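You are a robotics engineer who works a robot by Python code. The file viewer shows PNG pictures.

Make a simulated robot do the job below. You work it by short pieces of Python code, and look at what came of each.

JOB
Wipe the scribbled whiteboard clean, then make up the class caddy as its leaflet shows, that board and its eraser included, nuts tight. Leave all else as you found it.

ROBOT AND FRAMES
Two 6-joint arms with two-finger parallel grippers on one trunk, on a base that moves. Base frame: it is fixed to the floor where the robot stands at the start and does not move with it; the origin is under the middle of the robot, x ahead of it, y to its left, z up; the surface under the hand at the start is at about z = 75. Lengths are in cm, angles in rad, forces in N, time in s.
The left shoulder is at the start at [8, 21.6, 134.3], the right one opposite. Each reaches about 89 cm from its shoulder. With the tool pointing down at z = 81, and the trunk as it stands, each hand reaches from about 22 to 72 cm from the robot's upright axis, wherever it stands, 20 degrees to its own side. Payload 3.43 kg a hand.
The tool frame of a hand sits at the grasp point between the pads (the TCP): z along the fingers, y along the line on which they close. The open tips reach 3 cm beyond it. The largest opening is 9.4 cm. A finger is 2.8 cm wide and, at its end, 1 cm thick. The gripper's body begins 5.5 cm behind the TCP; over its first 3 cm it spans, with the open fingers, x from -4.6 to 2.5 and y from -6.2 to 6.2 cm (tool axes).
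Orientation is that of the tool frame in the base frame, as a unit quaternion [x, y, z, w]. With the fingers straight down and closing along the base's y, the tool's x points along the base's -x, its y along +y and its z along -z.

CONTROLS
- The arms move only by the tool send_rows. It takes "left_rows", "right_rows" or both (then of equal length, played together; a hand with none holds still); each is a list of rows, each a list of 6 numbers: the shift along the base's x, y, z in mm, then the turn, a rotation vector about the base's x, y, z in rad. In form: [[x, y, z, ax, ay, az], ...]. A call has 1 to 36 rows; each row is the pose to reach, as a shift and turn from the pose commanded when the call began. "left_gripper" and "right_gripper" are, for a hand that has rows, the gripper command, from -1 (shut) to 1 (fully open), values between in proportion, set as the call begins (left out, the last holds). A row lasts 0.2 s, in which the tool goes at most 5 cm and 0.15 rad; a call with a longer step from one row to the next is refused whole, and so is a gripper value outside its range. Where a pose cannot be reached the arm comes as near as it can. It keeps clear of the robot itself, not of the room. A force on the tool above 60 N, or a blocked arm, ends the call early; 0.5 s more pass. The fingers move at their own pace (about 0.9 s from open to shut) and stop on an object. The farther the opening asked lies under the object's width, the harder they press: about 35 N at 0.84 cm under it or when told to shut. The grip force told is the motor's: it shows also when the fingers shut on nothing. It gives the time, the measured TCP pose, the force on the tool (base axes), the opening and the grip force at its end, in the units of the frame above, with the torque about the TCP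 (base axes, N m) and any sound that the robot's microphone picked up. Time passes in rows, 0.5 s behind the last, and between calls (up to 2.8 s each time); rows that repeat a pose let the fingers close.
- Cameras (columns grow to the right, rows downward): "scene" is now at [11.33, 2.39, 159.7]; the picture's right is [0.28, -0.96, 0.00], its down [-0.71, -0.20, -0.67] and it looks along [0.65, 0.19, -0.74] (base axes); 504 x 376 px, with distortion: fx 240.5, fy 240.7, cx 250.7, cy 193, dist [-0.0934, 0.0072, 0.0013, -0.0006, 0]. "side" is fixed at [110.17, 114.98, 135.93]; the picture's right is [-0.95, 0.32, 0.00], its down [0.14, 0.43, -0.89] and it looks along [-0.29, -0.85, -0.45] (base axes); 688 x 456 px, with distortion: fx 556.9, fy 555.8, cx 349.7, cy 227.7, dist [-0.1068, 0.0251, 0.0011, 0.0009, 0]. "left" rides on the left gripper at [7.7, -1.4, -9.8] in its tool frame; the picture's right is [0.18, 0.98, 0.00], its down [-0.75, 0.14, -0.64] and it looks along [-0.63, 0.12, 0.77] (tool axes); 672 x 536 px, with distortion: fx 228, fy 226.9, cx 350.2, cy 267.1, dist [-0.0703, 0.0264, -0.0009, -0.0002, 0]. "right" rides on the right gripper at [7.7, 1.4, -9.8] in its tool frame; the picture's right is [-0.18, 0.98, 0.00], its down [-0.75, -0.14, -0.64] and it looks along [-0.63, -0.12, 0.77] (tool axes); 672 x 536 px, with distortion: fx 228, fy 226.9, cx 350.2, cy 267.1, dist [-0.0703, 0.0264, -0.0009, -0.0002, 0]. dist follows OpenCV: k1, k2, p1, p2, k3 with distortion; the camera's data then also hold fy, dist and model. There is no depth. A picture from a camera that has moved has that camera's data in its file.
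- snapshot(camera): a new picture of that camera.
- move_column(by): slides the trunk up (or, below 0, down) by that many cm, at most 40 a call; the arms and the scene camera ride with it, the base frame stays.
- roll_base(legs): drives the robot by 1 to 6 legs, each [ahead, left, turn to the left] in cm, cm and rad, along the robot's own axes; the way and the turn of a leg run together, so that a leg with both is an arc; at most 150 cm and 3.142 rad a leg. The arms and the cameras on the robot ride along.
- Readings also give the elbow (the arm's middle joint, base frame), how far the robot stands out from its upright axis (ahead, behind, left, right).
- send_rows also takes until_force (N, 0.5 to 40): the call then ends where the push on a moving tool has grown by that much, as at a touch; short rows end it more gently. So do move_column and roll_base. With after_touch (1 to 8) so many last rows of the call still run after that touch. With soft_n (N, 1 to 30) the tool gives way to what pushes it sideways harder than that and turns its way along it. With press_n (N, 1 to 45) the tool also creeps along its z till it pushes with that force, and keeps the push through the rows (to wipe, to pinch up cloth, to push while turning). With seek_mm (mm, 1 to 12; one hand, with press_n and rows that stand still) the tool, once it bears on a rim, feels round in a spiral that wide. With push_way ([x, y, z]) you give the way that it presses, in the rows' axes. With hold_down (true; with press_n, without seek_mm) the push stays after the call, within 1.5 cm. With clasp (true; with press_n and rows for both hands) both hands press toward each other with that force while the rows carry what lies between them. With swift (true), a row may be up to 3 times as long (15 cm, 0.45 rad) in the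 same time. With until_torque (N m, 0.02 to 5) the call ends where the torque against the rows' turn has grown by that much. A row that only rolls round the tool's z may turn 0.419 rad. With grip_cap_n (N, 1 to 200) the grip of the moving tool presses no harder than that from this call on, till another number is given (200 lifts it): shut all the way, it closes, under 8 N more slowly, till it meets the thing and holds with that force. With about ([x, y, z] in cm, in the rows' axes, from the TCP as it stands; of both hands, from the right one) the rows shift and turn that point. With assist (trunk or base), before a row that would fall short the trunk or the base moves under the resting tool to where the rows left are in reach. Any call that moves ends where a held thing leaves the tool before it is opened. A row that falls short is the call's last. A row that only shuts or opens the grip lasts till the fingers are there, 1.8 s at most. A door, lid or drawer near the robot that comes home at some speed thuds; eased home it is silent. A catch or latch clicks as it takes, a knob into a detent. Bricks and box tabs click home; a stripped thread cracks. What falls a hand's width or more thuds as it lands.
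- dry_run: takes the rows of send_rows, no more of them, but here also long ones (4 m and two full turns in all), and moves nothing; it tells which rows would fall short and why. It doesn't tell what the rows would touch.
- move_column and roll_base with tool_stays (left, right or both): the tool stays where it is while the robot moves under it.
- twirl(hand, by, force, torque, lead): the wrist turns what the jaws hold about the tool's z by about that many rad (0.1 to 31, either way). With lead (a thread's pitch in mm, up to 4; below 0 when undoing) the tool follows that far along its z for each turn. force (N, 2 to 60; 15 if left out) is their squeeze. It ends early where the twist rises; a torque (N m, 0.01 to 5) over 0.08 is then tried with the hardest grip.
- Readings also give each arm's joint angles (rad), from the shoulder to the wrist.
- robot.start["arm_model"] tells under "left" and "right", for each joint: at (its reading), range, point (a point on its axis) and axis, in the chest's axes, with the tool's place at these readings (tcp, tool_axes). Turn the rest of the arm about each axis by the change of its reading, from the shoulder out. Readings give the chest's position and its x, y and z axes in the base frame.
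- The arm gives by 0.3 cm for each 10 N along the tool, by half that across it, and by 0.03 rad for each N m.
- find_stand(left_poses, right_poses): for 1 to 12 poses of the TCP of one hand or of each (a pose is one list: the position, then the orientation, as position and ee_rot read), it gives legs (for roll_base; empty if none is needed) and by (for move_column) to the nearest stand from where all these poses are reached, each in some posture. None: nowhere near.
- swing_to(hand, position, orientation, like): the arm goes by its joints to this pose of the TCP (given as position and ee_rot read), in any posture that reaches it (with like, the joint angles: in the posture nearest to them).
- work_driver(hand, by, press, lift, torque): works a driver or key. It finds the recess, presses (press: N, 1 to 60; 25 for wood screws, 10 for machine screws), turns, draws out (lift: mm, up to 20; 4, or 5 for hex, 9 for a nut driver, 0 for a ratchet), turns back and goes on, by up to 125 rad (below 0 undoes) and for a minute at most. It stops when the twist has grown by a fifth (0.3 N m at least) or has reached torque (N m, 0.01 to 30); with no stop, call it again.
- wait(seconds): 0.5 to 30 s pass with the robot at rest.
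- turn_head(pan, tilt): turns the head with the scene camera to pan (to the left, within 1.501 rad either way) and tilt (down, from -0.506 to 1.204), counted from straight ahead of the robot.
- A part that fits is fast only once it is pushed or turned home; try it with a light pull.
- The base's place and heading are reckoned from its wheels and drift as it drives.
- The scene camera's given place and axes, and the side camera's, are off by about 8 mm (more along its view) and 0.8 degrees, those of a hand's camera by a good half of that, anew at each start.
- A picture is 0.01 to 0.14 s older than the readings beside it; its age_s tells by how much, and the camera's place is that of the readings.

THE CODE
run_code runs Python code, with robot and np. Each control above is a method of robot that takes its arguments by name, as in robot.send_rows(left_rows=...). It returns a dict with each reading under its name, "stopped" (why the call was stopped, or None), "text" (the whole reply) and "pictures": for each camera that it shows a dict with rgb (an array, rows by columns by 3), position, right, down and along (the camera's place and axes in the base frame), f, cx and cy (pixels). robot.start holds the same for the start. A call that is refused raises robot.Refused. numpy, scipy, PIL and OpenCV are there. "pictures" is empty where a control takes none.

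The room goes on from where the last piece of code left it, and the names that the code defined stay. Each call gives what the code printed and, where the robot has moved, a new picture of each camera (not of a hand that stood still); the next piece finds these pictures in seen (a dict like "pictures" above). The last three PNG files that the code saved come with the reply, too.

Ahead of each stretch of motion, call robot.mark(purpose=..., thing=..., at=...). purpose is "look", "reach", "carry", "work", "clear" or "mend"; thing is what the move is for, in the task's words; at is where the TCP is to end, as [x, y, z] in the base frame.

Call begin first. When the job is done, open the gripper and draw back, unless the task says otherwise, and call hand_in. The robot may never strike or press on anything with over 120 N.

Request:
begin()

```text
The code runs in /workdir/runs/start0.
time: 0.0
left_position: [50.88, 41.93, 88.36]
left_ee_rot: [-0.001, 1.0, -0.001, 0.0]
left_wrist_force: [0.3, 0.5, 0.3]
left_torque: [0.04, 0.03, 0.0]
left_gripper_width: 9.39
left_grip_force: 0.0
left_joint angles: [0.445, 0.365, 0.0, 1.55, 0.0, -1.913, -0.445]
left_elbow: [22.84, 28.76, 101.93]
right_position: [53.95, -3.04, 92.57]
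right_ee_rot: [0.0, 1.0, 0.0, 0.0]
right_wrist_force: [-0.1, 0.1, 0.2]
right_torque: [0.0, 0.01, -0.04]
right_gripper_width: 9.4
right_grip_force: 0.1
right_joint angles: [-0.38, 0.447, 0.0, 1.553, 0.0, -2.0, 0.38]
right_elbow: [25.76, -14.29, 103.39]
trunk travel left (down, up): [-67.5, 16.5]
robot x, y, heading: [-0.17, 0.05, 0.001]
stands out: [59.0, 33.2, 48.2, 30.6]
chest position: [0.12, 0.16, 134.21]
chest axes: [[1.0, 0.0, -0.0002], [0.0, 1.0, -0.0001], [0.0002, 0.0001, 1.0]]
head pan, tilt: [0.279, 0.831]
at 0 s; pictures: scene, right, left, side
```

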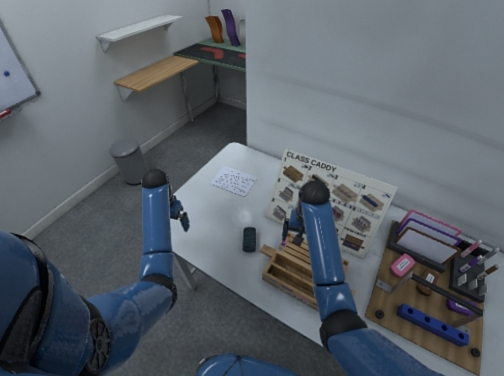

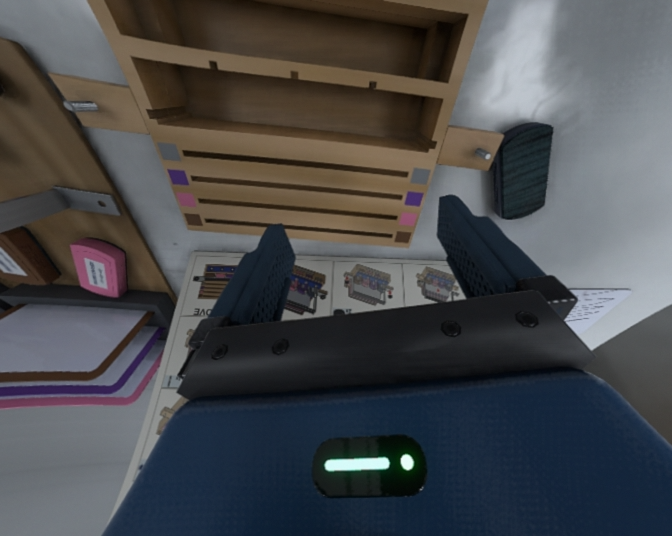

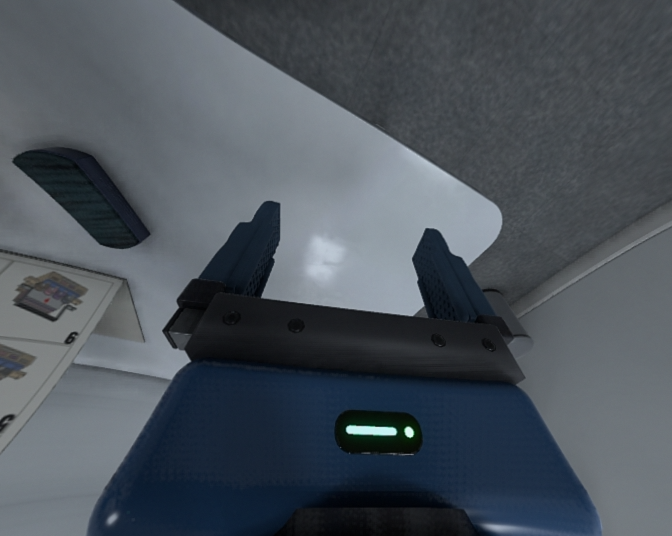

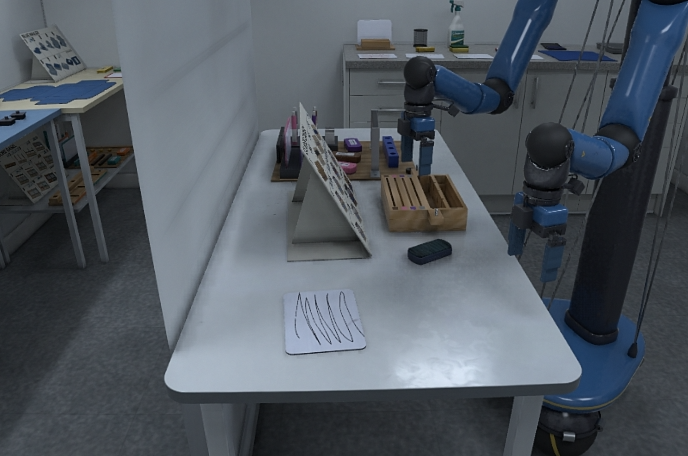

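```python
from PIL import Image
import cv2, os
print(os.getcwd())
print(robot.start.keys())
P=robot.start['pictures']
for k,v in P.items():
    print(k,{a:(b if a!='rgb' else b.shape) for a,b in v.items()})
def crop(pic,x0,y0,x1,y1,s,name):
    im=Image.fromarray(pic['rgb'] if isinstance(pic,dict) else pic).crop((x0,y0,x1,y1))
    im=im.resize((int((x1-x0)*s),int((y1-y0)*s)),Image.LANCZOS); im.save(name)
crop(P['scene'],250,130,504,376,4,'a.png')
crop(P['side'],250,80,500,380,4,'b.png')
print(robot.start['arm_model'])
```

```text
/workdir/runs/start0
dict_keys(['stopped', 'text', 'time', 'left_position', 'left_ee_rot', 'left_wrist_force', 'left_torque', 'left_gripper_width', 'left_grip_force', 'left_joint angles', 'left_elbow', 'right_position', 'right_ee_rot', 'right_wrist_force', 'right_torque', 'right_gripper_width', 'right_grip_force', 'right_joint angles', 'right_elbow', 'trunk travel left (down, up)', 'robot x, y, heading', 'stands out', 'chest position', 'chest axes', 'head pan, tilt', 'pictures', 'arm_model'])
scene {'position': array([ 11.33,   2.39, 159.7 ]), 'right': array([ 0.2755, -0.9613,  0.    ]), 'down': array([-0.7096, -0.2034, -0.6746]), 'along': array([ 0.6485,  0.1858, -0.7382]), 'f': 240.5, 'cx': 250.7, 'cy': 193.0, 'fy': 240.7, 'dist': array([-0.0934,  0.0072,  0.0013, -0.0006,  0.    ]), 'model': 'radial', 'age_s': 0.028, 'rgb': (376, 504, 3)}
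right {'position': array([ 46.24,  -1.63, 102.47]), 'right': array([0.1837, 0.983 , 0.    ]), 'down': array([ 0.7535, -0.1408,  0.6422]), 'along': array([ 0.6313, -0.118 , -0.7665]), 'f': 228.0, 'cx': 350.2, 'cy': 267.1, 'fy': 226.9, 'dist': array([-0.0703,  0.0264, -0.0009, -0.0002,  0.    ]), 'model': 'radial', 'age_s': 0.033, 'rgb': (536, 672, 3)}
left {'position': array([43.36, 40.63, 98.31]), 'right': array([-1.846e-01,  9.828e-01, -9.000e-04]), 'down': array([0.7534, 0.1421, 0.642 ]), 'along': array([ 0.6311,  0.1178, -0.7667]), 'f': 228.0, 'cx': 350.2, 'cy': 267.1, 'fy': 226.9, 'dist': array([-0.0703,  0.0264, -0.0009, -0.0002,  0.    ]), 'model': 'radial', 'age_s': 0.046, 'rgb': (536, 672, 3)}
side {'position': array([110.17, 114.98, 135.93]), 'right': array([-0.9477,  0.3193,  0.    ]), 'down': array([ 0.1437,  0.4263, -0.8931]), 'along': array([-0.2852, -0.8463, -0.4499]), 'f': 556.9, 'cx': 349.7, 'cy': 227.7, 'fy': 555.8, 'dist': array([-0.1068,  0.0251,  0.0011,  0.0009,  0.    ]), 'model': 'radial', 'age_s': 0.096, 'rgb': (456, 688, 3)}
{'left': {'at': [0.44506, 0.36408, 0.0, 1.54915, 0.0, -1.9134, -0.44523], 'range': [[-1.8675, 1.8675], [-1.15192, 2.16421], [0.0, 0.0], [0.03491, 2.56563], [-2.86234, 2.86234], [-2.00713, 2.00713], [-3.00197, 3.00197]], 'point': [[7.96, 21.55, 10.21], [7.97, 21.55, 0.02], [11.46, 23.22, -10.13], [22.75, 28.6, -32.52], [32.51, 33.26, -32.59], [50.86, 42.01, -25.33], [50.87, 42.01, -32.33]], 'axis': [[-0.0002, -0.0001, 1.0], [0.4306, -0.9026, 0.0], [0.0, 0.0, 0.0], [0.4306, -0.9026, 0.0], [-0.8501, -0.4055, -0.3361], [0.4306, -0.9026, 0.0], [-0.0002, -0.0001, 1.0]], 'slides': [False, False, False, False, False, False, False], 'tcp': [50.87, 42.02, -45.83], 'tool_axes': [[-1.0, 0.0, -0.0002], [0.0, 1.0, 0.0001], [0.0002, 0.0001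, -1.0]]}, 'right': {'at': [-0.38083, 0.44733, 0.0, 1.55352, 0.0, -2.00085, 0.38101], 'range': [[-1.8675, 1.8675], [-1.15192, 2.16421], [0.0, 0.0], [0.03491, 2.56563], [-2.86234, 2.86234], [-2.00713, 2.00713], [-3.00197, 3.00197]], 'point': [[7.96, -21.58, 10.21], [7.97, -21.57, 0.02], [12.34, -19.83, -9.78], [25.63, -14.5, -31.05], [35.63, -10.5, -30.18], [53.85, -3.2, -21.17], [53.85, -3.2, -28.17]], 'axis': [[0.0002, 0.0001, -1.0], [0.3718, -0.9283, 0.0], [0.0, 0.0, 0.0], [0.3718, -0.9283, 0.0], [0.8437, 0.3379, 0.4171], [0.3717, -0.9283, 0.0001], [0.0003, 0.0001, -1.0]], 'slides': [False, False, False, False, False, False, False], 'tcp': [53.86, -3.2, -41.67], 'tool_axes': [[-1.0, 0.0, -0.0003], [0.0, 1.0, 0.0001], [0.0003, 0.0001, -1.0]]}}
at 0 s; pictures: a.png, b.png
```

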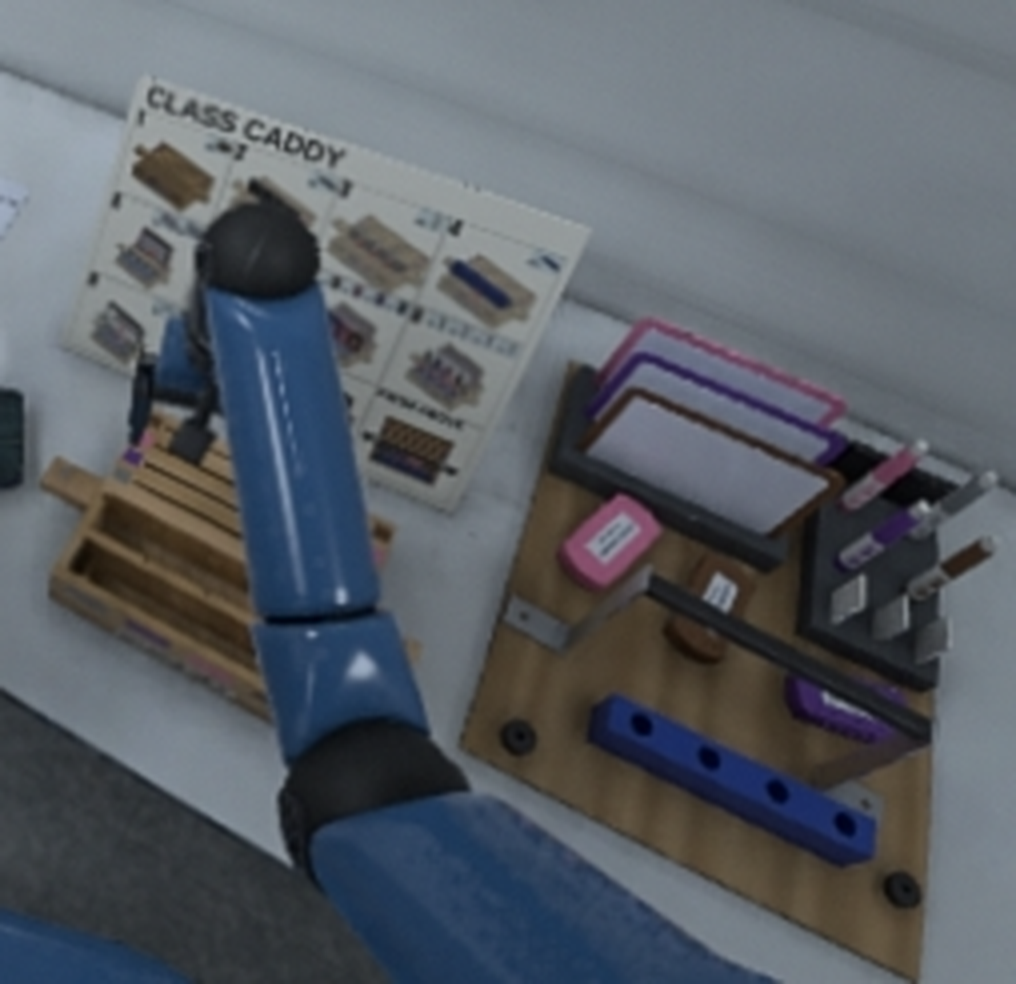

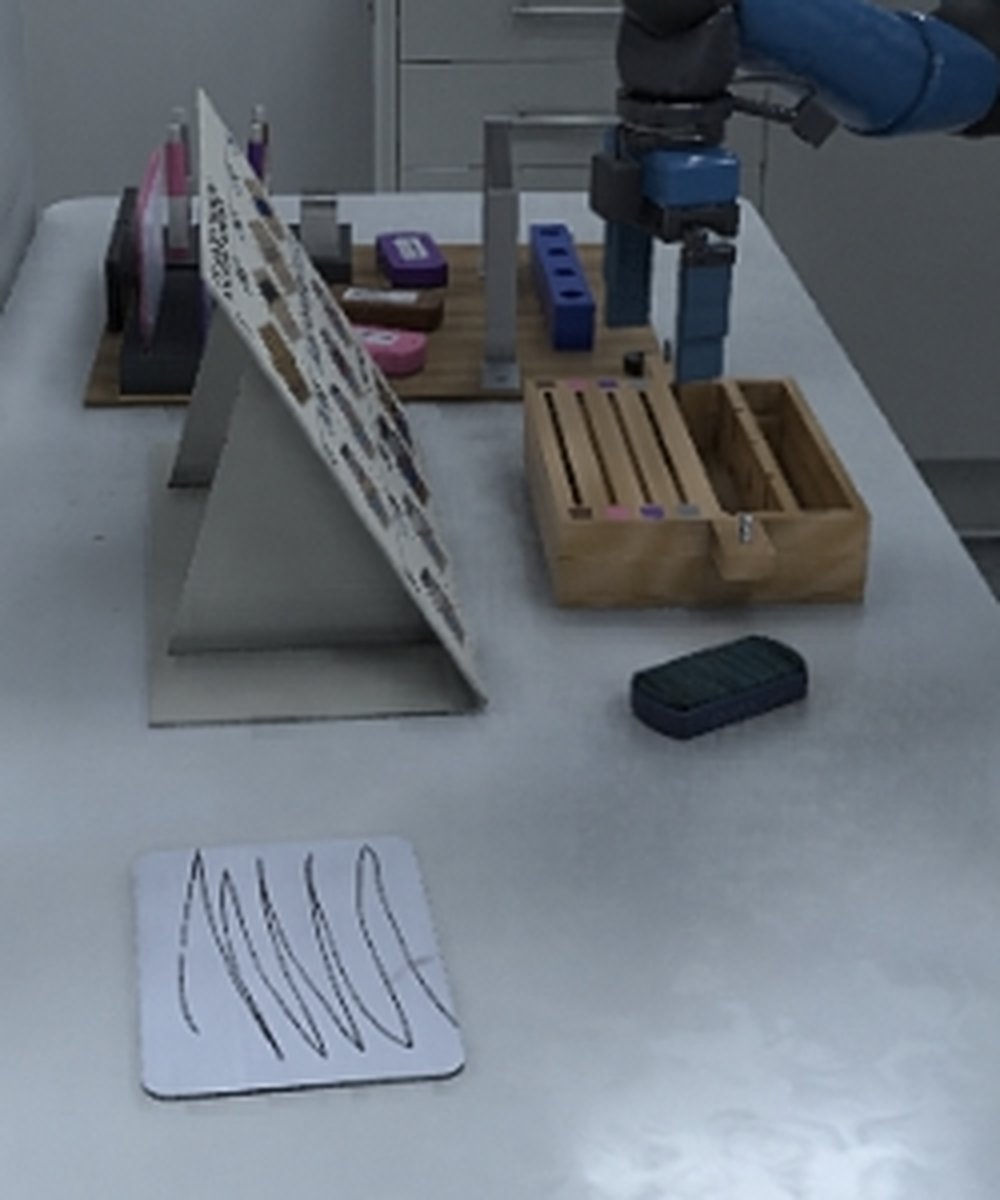

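```python
def crop(pic,x0,y0,x1,y1,s,name,rot=0,gain=1.0):
    a=pic['rgb'] if isinstance(pic,dict) else pic
    a=np.clip(a.astype(float)*gain,0,255).astype(np.uint8)
    im=Image.fromarray(a).crop((x0,y0,x1,y1))
    im=im.resize((int((x1-x0)*s),int((y1-y0)*s)),Image.BICUBIC)
    if rot: im=im.rotate(rot,expand=True)
    im.save(name)
crop(P['right'],0,0,672,420,2,'a.png',180,1.5)
crop(P['left'],0,120,200,460,4,'b.png',180,1.5)
crop(P['side'],330,0,688,130,4,'c.png',0,1.3)
```

```text
at 0 s; pictures: a.png, b.png, c.png
```

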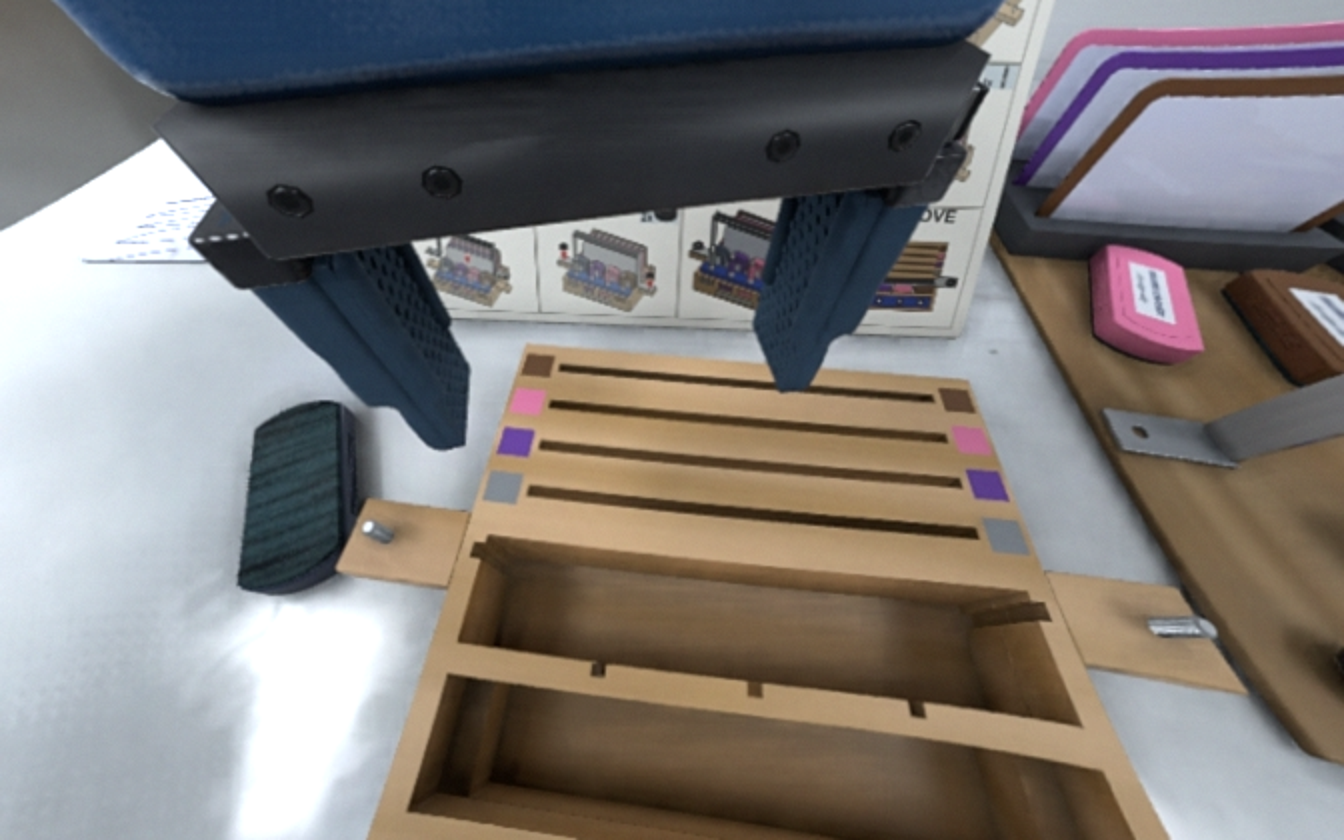

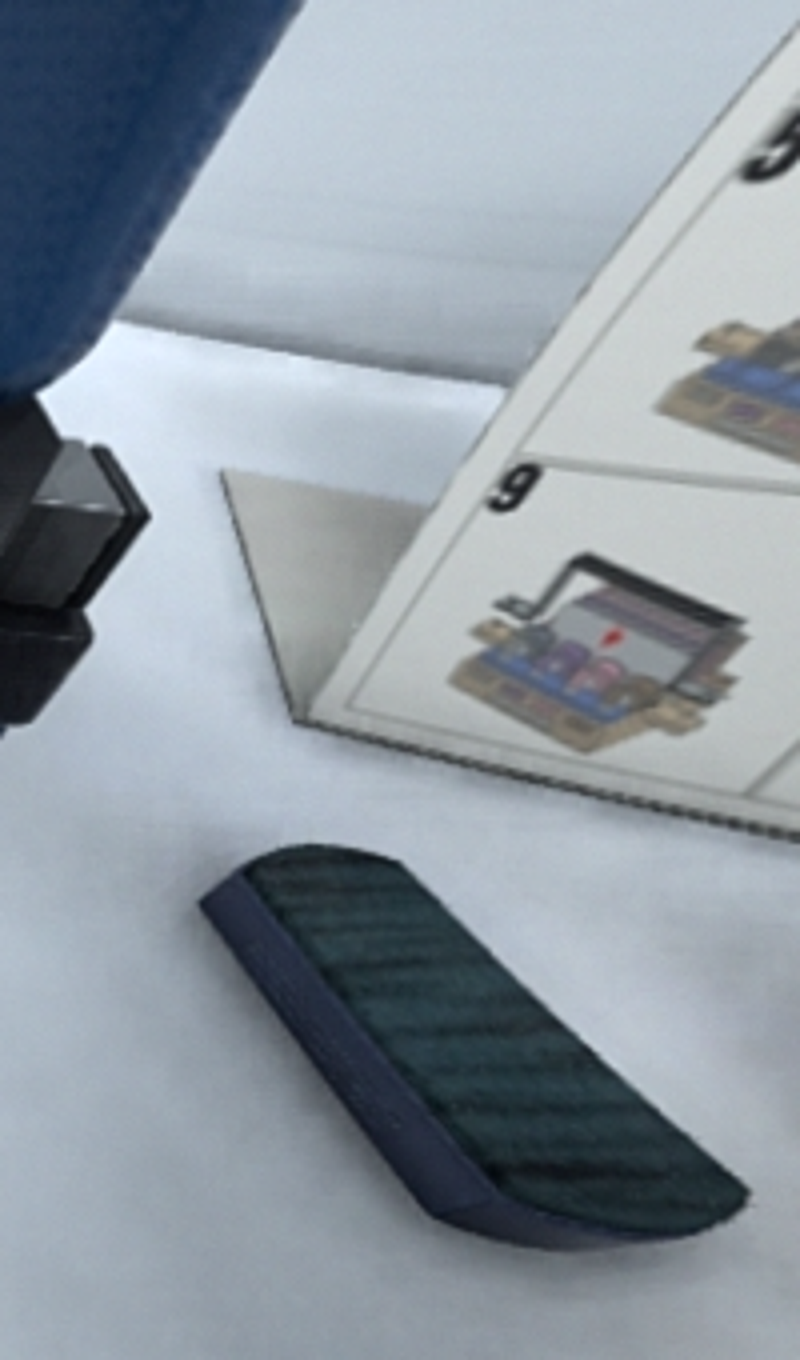

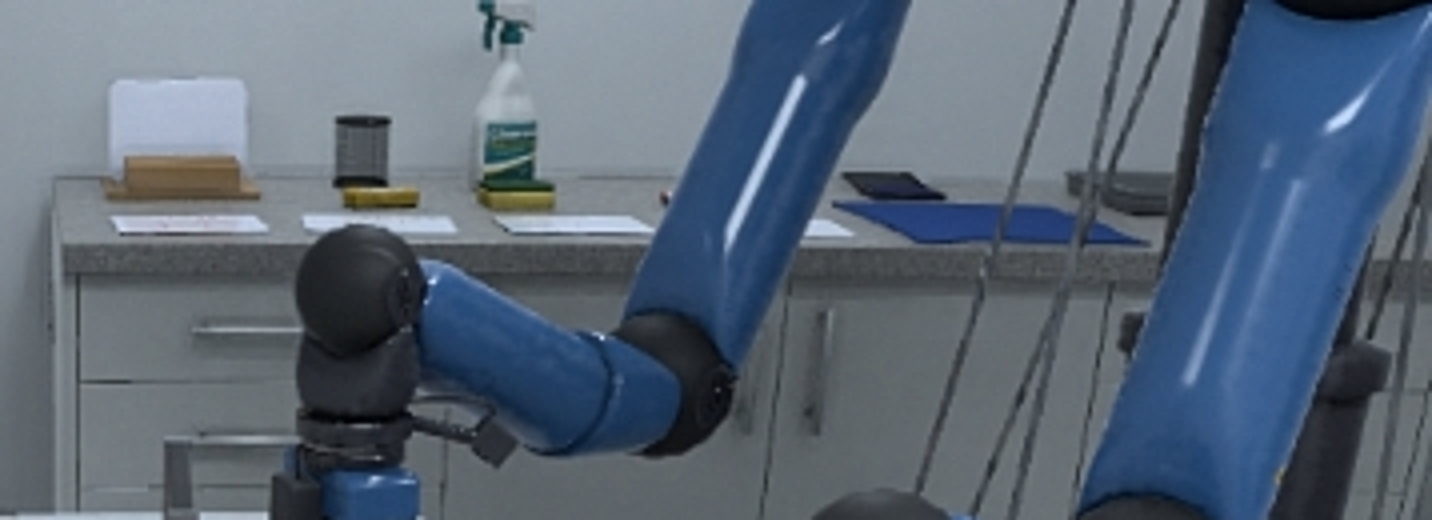

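```python
from scipy.spatial.transform import Rotation as R
np.set_printoptions(precision=2,suppress=True,linewidth=160)
def K(p): return np.array([[p['f'],0,p['cx']],[0,p['fy'],p['cy']],[0,0,1.]])
def Rc(p): return np.array([p['right'],p['down'],p['along']],float).T
def ray(p,u,v):
    n=cv2.undistortPointsIter(np.array([[[u,v]]],float),K(p),np.array(p['dist'],float),None,None,(3,100,1e-9))[0,0]
    d=Rc(p)@np.array([n[0],n[1],1.]); return np.array(p['position'],float),d/np.linalg.norm(d)
def onz(p,u,v,z):
    o,d=ray(p,u,v); return o+d*(z-o[2])/d[2]
def onplane(p,u,v,p0,n):
    o,d=ray(p,u,v); return o+d*np.dot(np.array(p0)-o,n)/np.dot(d,n)
def proj(p,X):
    X=np.atleast_2d(np.array(X,float)); c=(X-np.array(p['position']))@Rc(p)
    uv,_=cv2.projectPoints(c,np.zeros(3),np.zeros(3),K(p),np.array(p['dist'],float)); return uv[:,0]
def tri(*obs):
    A=np.zeros((3,3));b=np.zeros(3);L=[]
    for p,u,v in obs:
        o,d=ray(p,u,v);M=np.eye(3)-np.outer(d,d);A+=M;b+=M@o;L.append((o,M))
    X=np.linalg.solve(A,b); return X,np.array([np.linalg.norm(M@(X-o)) for o,M in L])
S,SD,RR,LL=P['scene'],P['side'],P['right'],P['left']
print('leaflet TL',tri((S,286.3,149),(SD,303.5,154)))
print('leaflet TR',tri((S,397.5,186.5),(SD,300,102)))
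print('leaflet BL',tri((S,266,216.5),(SD,371.5,256),(LL,126,280)))
print('leaflet BR',tri((S,362.5,258),(RR,191,252)))
for n,(u,v) in dict(a=(283,293),b=(354,289),c=(367,349),d=(285,355)).items(): print('board',onz(SD,u,v,75.3))
print('eraser',onz(SD,430,248,77),onz(S,250,239,77),onz(RR,524,172,77),onz(LL,70,200,77))
print('stud L',tri((RR,487,155),(SD,436.5,209)))
print('stud R',onz(RR,67,106,83))
for u,v in [(185,228),(408,247)]: print('caddy',onz(RR,u,v,81))
def ortho(p,x0,x1,y0,y1,z,s,name=None,gain=1.0,grid=5):
    # top view: up = +x, left = +y
    xs=np.arange(x1,x0,-1/s); ys=np.arange(y1,y0,-1/s)
    X,Y=np.meshgrid(xs,ys,indexing='ij'); pts=np.stack([X,Y,np.full_like(X,z)],-1).reshape(-1,3)
    c=(pts-np.array(p['position']))@Rc(p)
    xn=c[:,0]/c[:,2]; yn=c[:,1]/c[:,2]; r2=xn**2+yn**2
    k1,k2,p1,p2,k3=p['dist']; f=1+k1*r2+k2*r2**2
    u=p['f']*(xn*f+2*p1*xn*yn+p2*(r2+2*xn**2))+p['cx']; v=p['fy']*(yn*f+p1*(r2+2*yn**2)+2*p2*xn*yn)+p['cy']
    bad=(c[:,2]<=0)|(r2>5); u[bad]=-10
    im=cv2.remap(p['rgb'],u.reshape(X.shape).astype(np.float32),v.reshape(X.shape).astype(np.float32),cv2.INTER_CUBIC)
    im=np.clip(im.astype(float)*gain,0,255).astype(np.uint8).copy()
    if grid:
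        ov=im.copy()
        for x in np.arange(np.ceil(x0/grid)*grid,x1,grid):
            r=int(round((x1-x)*s)); cv2.line(ov,(0,r),(im.shape[1],r),(255,255,0),1); cv2.putText(im,'%g'%x,(2,r-2),0,0.45,(255,0,0),1);cv2.putText(ov,'%g'%x,(2,r-2),0,0.45,(255,0,0),1)
        for y in np.arange(np.ceil(y0/grid)*grid,y1,grid):
            cc=int(round((y1-y)*s)); cv2.line(ov,(cc,0),(cc,im.shape[0]),(255,255,0),1); cv2.putText(im,'%g'%y,(cc+2,12),0,0.45,(255,0,0),1);cv2.putText(ov,'%g'%y,(cc+2,12),0,0.45,(255,0,0),1)
        im=cv2.addWeighted(im,0.7,ov,0.3,0)
    if name: Image.fromarray(im).save(name)
    return im
ortho(S,25,100,-75,70,75.5,10,'a.png',1.4)
ortho(SD,25,100,-75,70,75.5,10,'b.png',1.4)
```

```text
leaflet TL (array([ 86.45,  10.76, 100.79]), array([2.31, 2.31]))
leaflet TR (array([ 76.81, -29.91, 101.15]), array([2.23, 2.23]))
leaflet BL (array([71.67, 13.32, 75.37]), array([1.8 , 1.4 , 1.12]))
leaflet BR (array([ 60.64, -26.01,  79.09]), array([1.3, 1.3]))
board [93.31 23.84 75.3 ]
board [79.59 26.91 75.3 ]
board [83.57 45.22 75.3 ]
board [97.12 42.37 75.3 ]
eraser [59.26 19.17 77.  ] [60.12 16.65 77.  ] [57.17 15.99 77.  ] [57.45 14.39 77.  ]
stud L (array([53.17,  9.34, 81.26]), array([0.07, 0.07]))
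stud R [ 43.85 -21.67  83.  ]
caddy [ 55.02 -21.83  81.  ]
caddy [62.17  2.15 81.  ]
at 0 s; pictures: a.png, b.png
```

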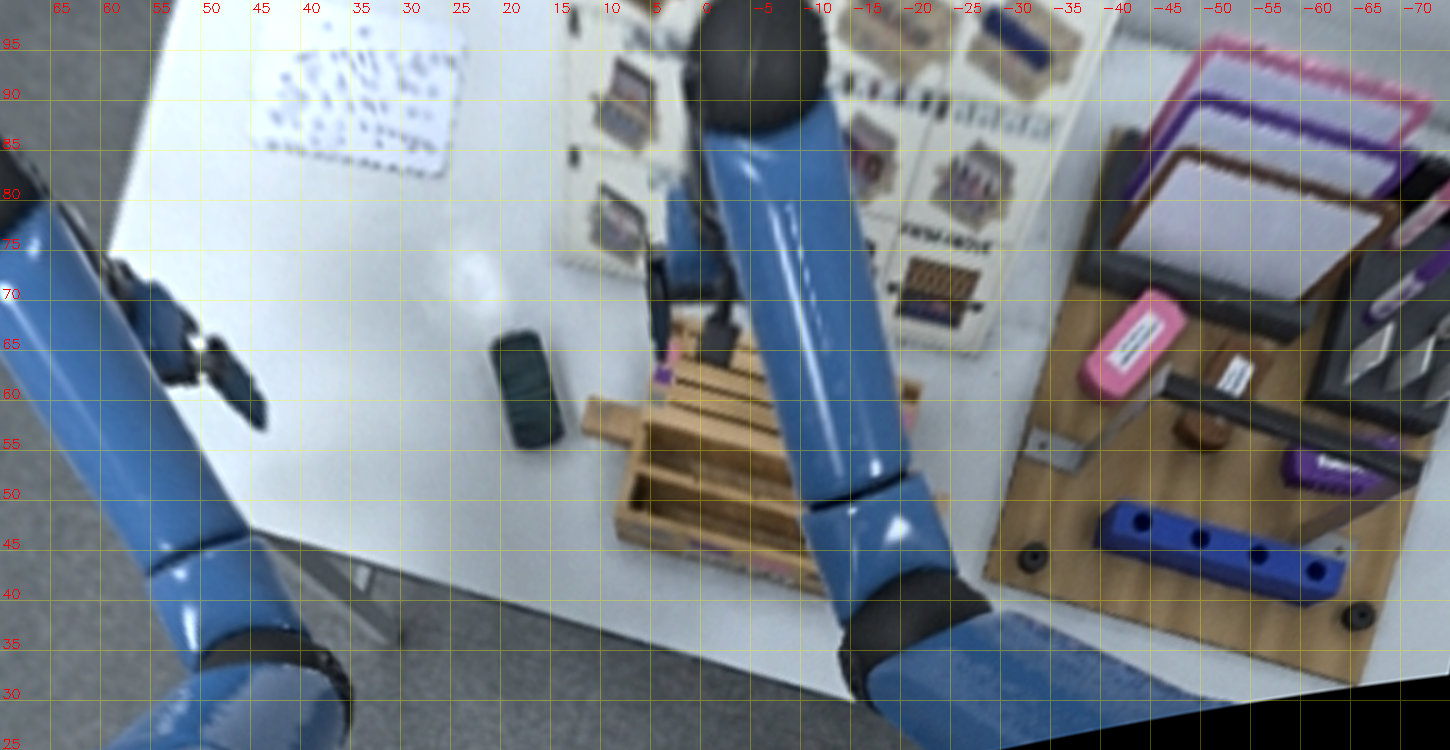

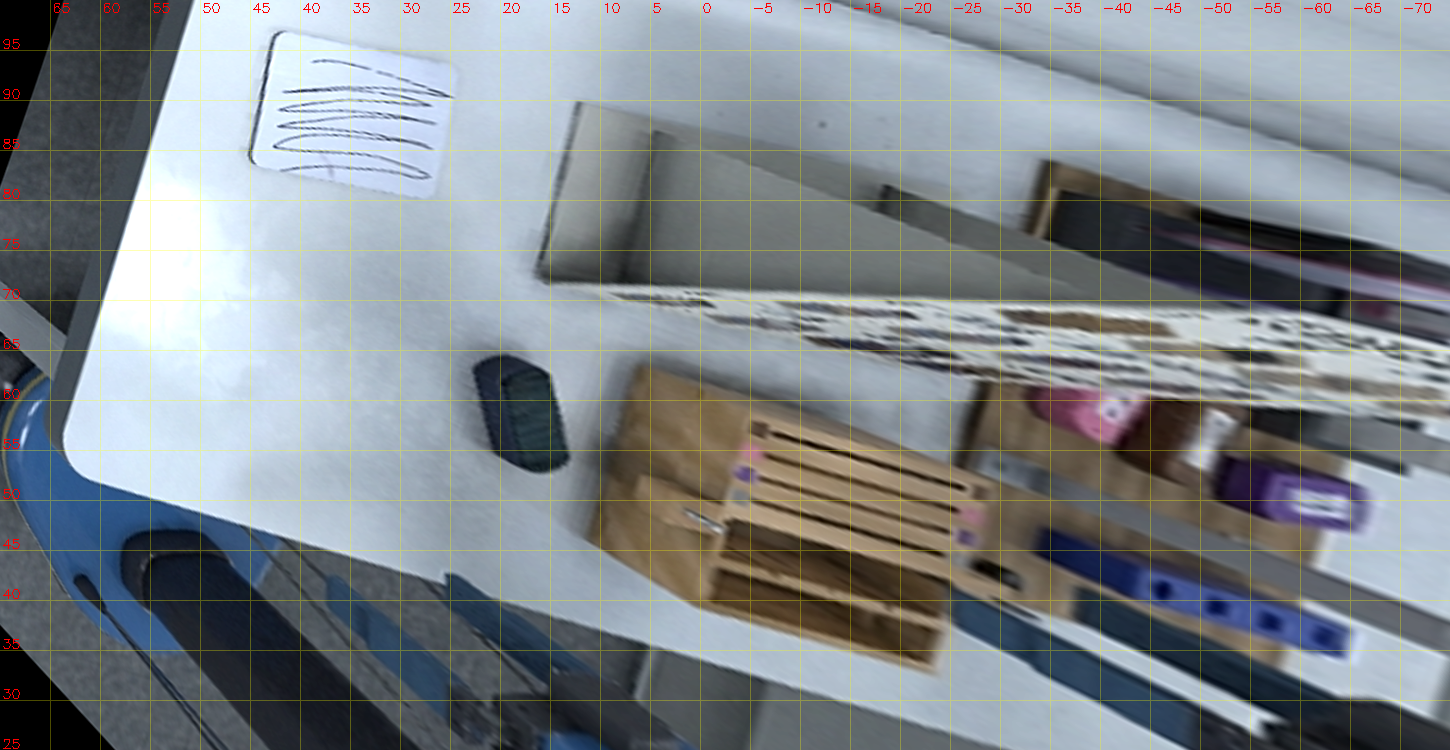

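```python
from scipy.optimize import least_squares
from scipy.spatial.transform import Slerp
AM=robot.start['arm_model']
def fk(hand,q,full=False):
    m=AM[hand]; Rm=np.eye(3); t=np.zeros(3); pts=[]
    for i in range(7):
        p=np.array(m['point'][i]); pts.append(Rm@p+t)
        a=np.array(m['axis'][i],float)
        if np.linalg.norm(a)<.5: continue
        r=R.from_rotvec(a/np.linalg.norm(a)*(q[i]-m['at'][i])).as_matrix()
        t=Rm@(p-r@p)+t; Rm=Rm@r
    tcp=Rm@np.array(m['tcp'])+t; A=Rm@np.array(m['tool_axes']).T
    return (tcp,A,pts) if full else (tcp,A)
ST=dict(robot.start); CMD={}
def meas(h): return np.array(ST[h+'_position'],float),R.from_quat(ST[h+'_ee_rot'])
for h in('left','right'): CMD[h]=meas(h)
def chest(): return np.array(ST['chest position'],float),np.array(ST['chest axes'],float).T
def ik(hand,p,r,q0=None,ch=None):
    cp,cR=ch if ch is not None else chest()
    pl=cR.T@(np.array(p)-cp); Rl=cR.T@r.as_matrix()
    idx=[0,1,3,4,5,6]; rg=np.array(AM[hand]['range'])[idx]
    q0=np.array(ST[hand+'_joint angles'] if q0 is None else q0,float)
    def full(x): q=np.zeros(7); q[idx]=x; return q
    def res(x):
        t,A=fk(hand,full(x)); return np.r_[t-pl,20*R.from_matrix(A@Rl.T).as_rotvec()]
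    s=least_squares(res,np.clip(q0[idx],rg[:,0]+1e-4,rg[:,1]-1e-4),bounds=(rg[:,0],rg[:,1]))
    return full(s.x),float(np.linalg.norm(s.fun))
DOWN=R.from_quat([0,1,0,0])
def ori(yaw=0,pitch=0,roll=0):
    "deg; pitch>0 swings the fingers forward (along yaw heading); roll about tool z"
    return R.from_euler('z',yaw,degrees=True)*R.from_euler('y',-pitch,degrees=True)*DOWN*R.from_euler('z',roll,degrees=True)
def zx(z,x):
    z=np.array(z,float);z/=np.linalg.norm(z);x=np.array(x,float);x=x-z*(x@z);x/=np.linalg.norm(x)
    return R.from_matrix(np.array([x,np.cross(z,x),z]).T)
def path(h,wps,v=20,w=0.65,blend=3.0,n=None,start=None):
    "dense smooth path through waypoints -> list of poses, one per row"
    W=[start or CMD[h]]+[(np.array(p,float),r) for p,r in wps]
    T=[0]
    for a,b in zip(W,W[1:]):
        T.append(T[-1]+max(np.linalg.norm(b[0]-a[0])/v,(b[1]*a[1].inv()).magnitude()/w,1e-3))
    T=np.array(T); PP=np.array([a[0] for a in W]); sl=Slerp(T,R.concatenate([a[1] for a in W]))
    ramp=min(0.4,T[-1]); tot=T[-1]+ramp
    N=n or max(1,int(np.ceil(tot/0.2)))
    out=[]
    for k in range(1,N+1):
        t=tot*k/N
        s=t*t/(2*ramp) if t<ramp else (T[-1]-(tot-t)**2/(2*ramp) if t>tot-ramp else t-ramp/2)
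        s=min(max(s,0),T[-1])
        p=np.array([np.interp(s,T,PP[:,i]) for i in range(3)])
        if blend and len(W)>2:
            b=min(blend/v,s,T[-1]-s); ss=np.linspace(s-b,s+b,9)
            p=np.array([np.interp(ss,T,PP[:,i]).mean() for i in range(3)])
        out.append((p,sl(s)))
    return out
def torows(h,poses,start=None):
    p0,r0=start or CMD[h]
    return [[float(x) for x in np.r_[(p-p0)*10,(r*r0.inv()).as_rotvec()]] for p,r in poses]
PICS={}; LOG=[]
def upd(r,show=True):
    global ST
    ST.update({k:v for k,v in r.items() if k!='pictures'}); LOG.append(r['text'])
    for k,v in r.get('pictures',{}).items(): PICS[k]=v
    if show: print(r['text'])
    return r
def brief(h):
    print(h,'p',np.array(ST[h+'_position']),'F',ST[h+'_wrist_force'],'T',ST[h+'_torque'],'w',ST[h+'_gripper_width'],'g',ST[h+'_grip_force'],'q',ST[h+'_joint angles'],'stop',ST['stopped'])
TY=-14.5
n=np.array([-0.835,0.215,0.507]); C=np.array([74.2,-8,88.2])
rL=ori(TY,68)
cam=C+n*27
pL=cam-rL.apply([7.7,1.4,-9.8]); print(pL,ik('right',pL,rL))
ps=path('right',[(pL,rL)]); print(len(ps))
print(robot.dry_run(right_rows=torows('right',ps))['text'])
def campose(h,p,r):
    s=1 if h=='right' else -1
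    b=P[h]; p0=np.array(robot.start[h+'_position']); r0=R.from_quat(robot.start[h+'_ee_rot'])
    d=dict(b); T=r*r0.inv(); d['position']=p+T.apply(b['position']-p0)
    for k in('right','down','along'): d[k]=T.apply(np.array(b[k]))
    return d
LC=[[86.45,10.76,100.79],[76.81,-29.91,101.15],[71.67,13.32,75.37],[62,-27,75.4]]
for pit in (60,68,75): 
  for dist in (24,27,30):
    r=ori(TY,pit); p=C+n*dist-r.apply([7.7,1.4,-9.8]); print(pit,dist,p,proj(campose('right',p,r),LC).round().tolist())
```

```text
[ 62.89  -6.55 105.36] (array([-0.49,  0.24,  0.  ,  1.87, -0.75, -1.17,  0.69]), 5.625268250980068e-13)
12
every row is in reach
60 24 [ 65.75  -7.28 102.14] [[556.0, 200.0], [223.0, 256.0], [13692.0, -22956.0], [-624.0, -704.0]]
60 27 [ 63.25  -6.64 103.66] [[539.0, 190.0], [232.0, 243.0], [3852.0, -6234.0], [-248.0, -377.0]]
60 30 [ 60.74  -5.99 105.18] [[525.0, 182.0], [239.0, 233.0], [1741.0, -2476.0], [-77.0, -229.0]]
68 24 [ 65.4   -7.19 103.84] [[557.0, 165.0], [216.0, 227.0], [1431932.0, -2654616.0], [-5642.0, -5791.0]]
68 27 [ 62.89  -6.55 105.36] [[541.0, 154.0], [223.0, 214.0], [92180.0, -183475.0], [-2189.0, -2524.0]]
68 30 [ 60.39  -5.9  106.88] [[527.0, 144.0], [230.0, 202.0], [18043.0, -37753.0], [-1011.0, -1348.0]]
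75 24 [ 64.9   -7.06 105.27] [[562.0, 130.0], [206.0, 201.0], [-231164553.0, 445531575.0], [-101612.0, -102471.0]]
75 27 [ 62.4   -6.42 106.79] [[546.0, 118.0], [213.0, 186.0], [484850624.0, -1018586565.0], [-25840.0, -28539.0]]
75 30 [ 59.89  -5.77 108.31] [[532.0, 107.0], [220.0, 174.0], [2070350.0, -4714300.0], [-9506.0, -11472.0]]
at 0 s; pictures: scene, side
```

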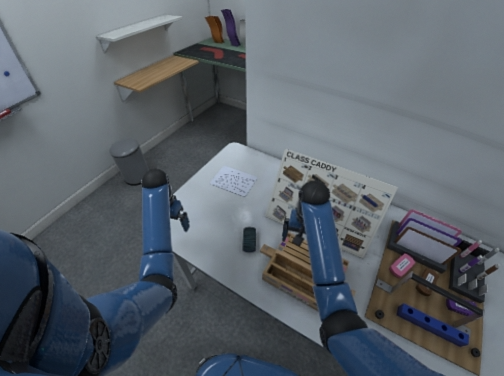

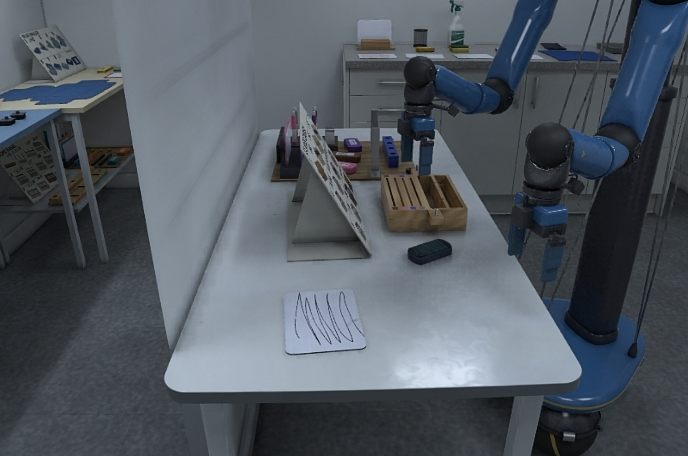

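```python
LC=np.array(LC); up=(LC[0]-LC[2]); up/=np.linalg.norm(up)
def show(p,r):
    cp=campose('right',p,r); im=P['right']['rgb'].copy()
    for a in (0.03,0.31,0.59,0.87,1):
        L=[(LC[2]*(1-a)+LC[0]*a)*(1-b)+(LC[3]*(1-a)+LC[1]*a)*b for b in np.linspace(0,1,20)]
        cv2.polylines(im,[np.clip(proj(cp,L),-3000,3000).astype(np.int32)],False,(255,0,0),1)
    for b in (0,.25,.5,.75,1):
        L=[(LC[2]*(1-a)+LC[0]*a)*(1-b)+(LC[3]*(1-a)+LC[1]*a)*b for a in np.linspace(0,1,20)]
        cv2.polylines(im,[np.clip(proj(cp,L),-3000,3000).astype(np.int32)],False,(255,0,0),1)
    return im
ims=[]
for pit,dist,du in((36,24,0),(42,24,-2),(58,22,3),(60,22,0)):
    r=ori(TY,pit); p=C+n*dist+up*du-r.apply([7.7,1.4,-9.8]); print(p,ik('right',p,r),'dist tcp',(p-C)@n); ims.append(show(p,r))
Image.fromarray(np.vstack([np.hstack(ims[:2]),np.hstack(ims[2:])])).save('a.png')
```

```text
[65.42 -7.2  96.97] (array([-0.36,  0.44,  0.  ,  1.59, -0.35, -1.49,  0.55]), 3.699450344347273e-13) dist tcp 11.950269344492986
[64.7  -7.1  96.52] (array([-0.39,  0.37,  0.  ,  1.64, -0.42, -1.4 ,  0.58]), 1.807662881122853e-11) dist tcp 12.3453594938034
[ 68.98  -7.99 103.27] (array([-0.38,  0.41,  0.  ,  1.65, -0.57, -1.21,  0.59]), 3.523395909450191e-14) dist tcp 12.005446797578383
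[ 67.42  -7.71 101.12] (array([-0.41,  0.34,  0.  ,  1.67, -0.62, -1.15,  0.65]), 2.1486255472060043e-14) dist tcp 12.271401190799446
at 0 s; pictures: a.png
```

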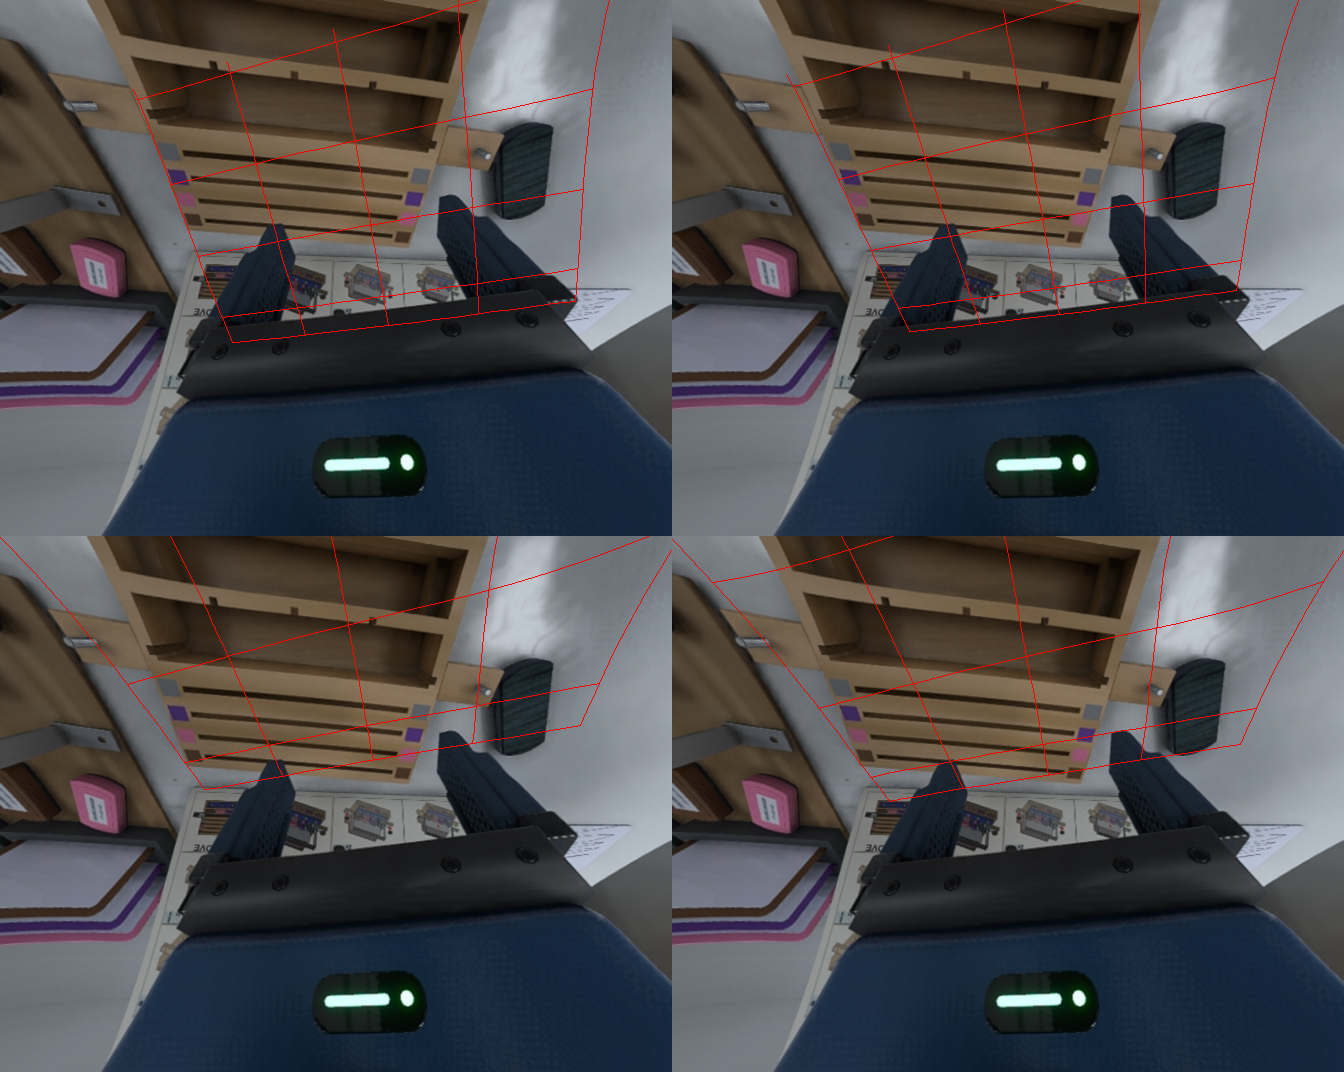

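```python
def go(h,wps,grip=None,v=20,w=0.65,blend=3.0,hold=0,show=False,n=None,**kw):
    ps=path(h,wps,v,w,blend,n); ps+= [ps[-1]]*hold
    first=True
    while ps:
        part,ps=ps[:36],ps[36:]
        a={h+'_rows':torows(h,part)}
        if grip is not None and first: a[h+'_gripper']=float(grip)
        r=upd(robot.send_rows(**a,**kw),show); first=False
        m=meas(h)
        if r['stopped'] or any(k in kw for k in('press_n','soft_n','seek_mm')) or np.linalg.norm(m[0]-part[-1][0])>1.0:
            CMD[h]=m
            if not show: print('NOTE:',r['text'].split('\n')[0][:300] if not r['stopped'] else r['stopped'])
            if r['stopped']: break
        else: CMD[h]=part[-1]
    if not show:
        brief(h)
        for l in r['text'].split('\n'):
            if not any(l.startswith(s) for s in('left_','right_','trunk','robot x','stands','chest','head','time')): print('  |',l)
    return r
def mark(p,t,at): robot.mark(purpose=p,thing=t,at=[float(round(x,1)) for x in at])
rA=ori(TY,35,-10.6); pA=C+n*20.5-up*3-rA.apply([7.7,1.4,-9.8])
rB=ori(TY,54,-10.6); pB=C+n*20+up*2-rB.apply([7.7,1.4,-9.8])
print(pA,pB,(pA-C)@n,(pB-C)@n)
mark('look','leaflet',pA)
go('right',[(pA,rA)]); LA=PICS['right']
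mark('look','leaflet',pB)
go('right',[(pB,rB)]); LB=PICS['right']
crop(LA,60,0,672,320,2.4,'a.png',180,1.2)
crop(LB,60,0,672,320,2.4,'b.png',180,1.2)
```

```text
[67.24 -6.31 92.47] [ 70.64  -6.97 100.63] 8.342125412219056 9.496806363572553
right p [67.12 -6.51 92.41] F [1.5, 1.2, -0.3] T [0.0, -0.01, 0.04] w 9.4 g 0.1 q [-0.36, 0.468, 0.0, 1.398, -0.344, -1.36, 0.41] stop None
  | right joints allow a turn about the tool's z of: [2.443, -3.316]
Traceback (most recent call last):
  File "code6", line 26, in <module>
    go('right',[(pA,rA)]); LA=PICS['right']
                              ~~~~^^^^^^^^^
KeyError: 'right'
at 2 s; pictures: scene, right, side
```

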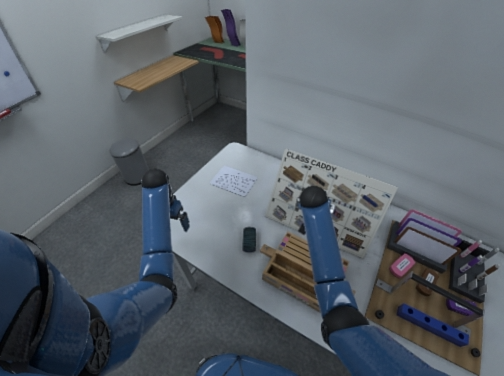

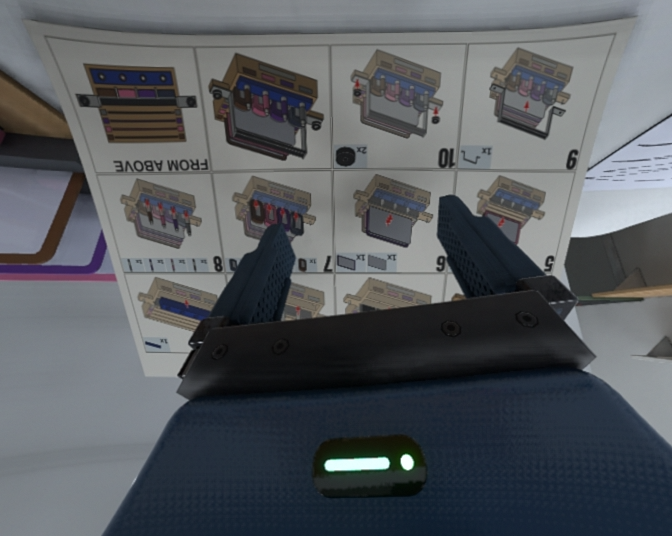

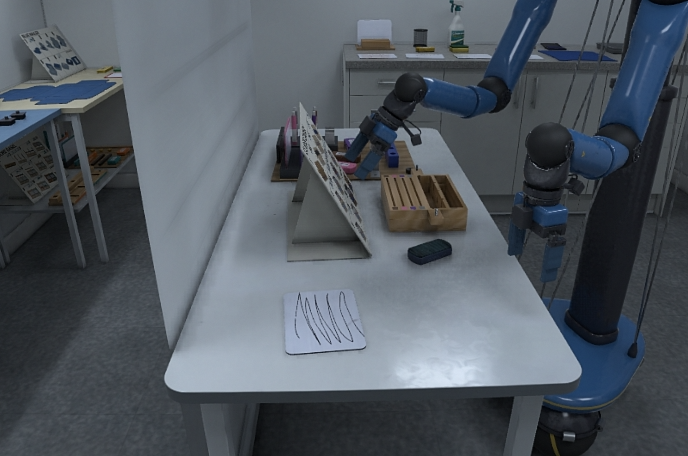

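```python
def snap(c,k=1):
    L=[robot.snapshot(camera=c) for _ in range(k)]
    upd(L[-1],False); p=dict(L[-1]['pictures'][c])
    if k>1: p['rgb']=np.mean([l['pictures'][c]['rgb'].astype(float) for l in L],0).round().astype(np.uint8)
    PICS[c]=p; return p
LA=snap('right',3)
crop(LA,50,30,340,180,5,'a.png',180,1.4)
crop(LA,320,30,620,180,5,'b.png',180,1.4)
crop(LA,90,160,580,290,3.2,'c.png',180,1.4)
print(ST['time'])
```

```text
1.8
at 2 s; pictures: a.png, b.png, c.png
```

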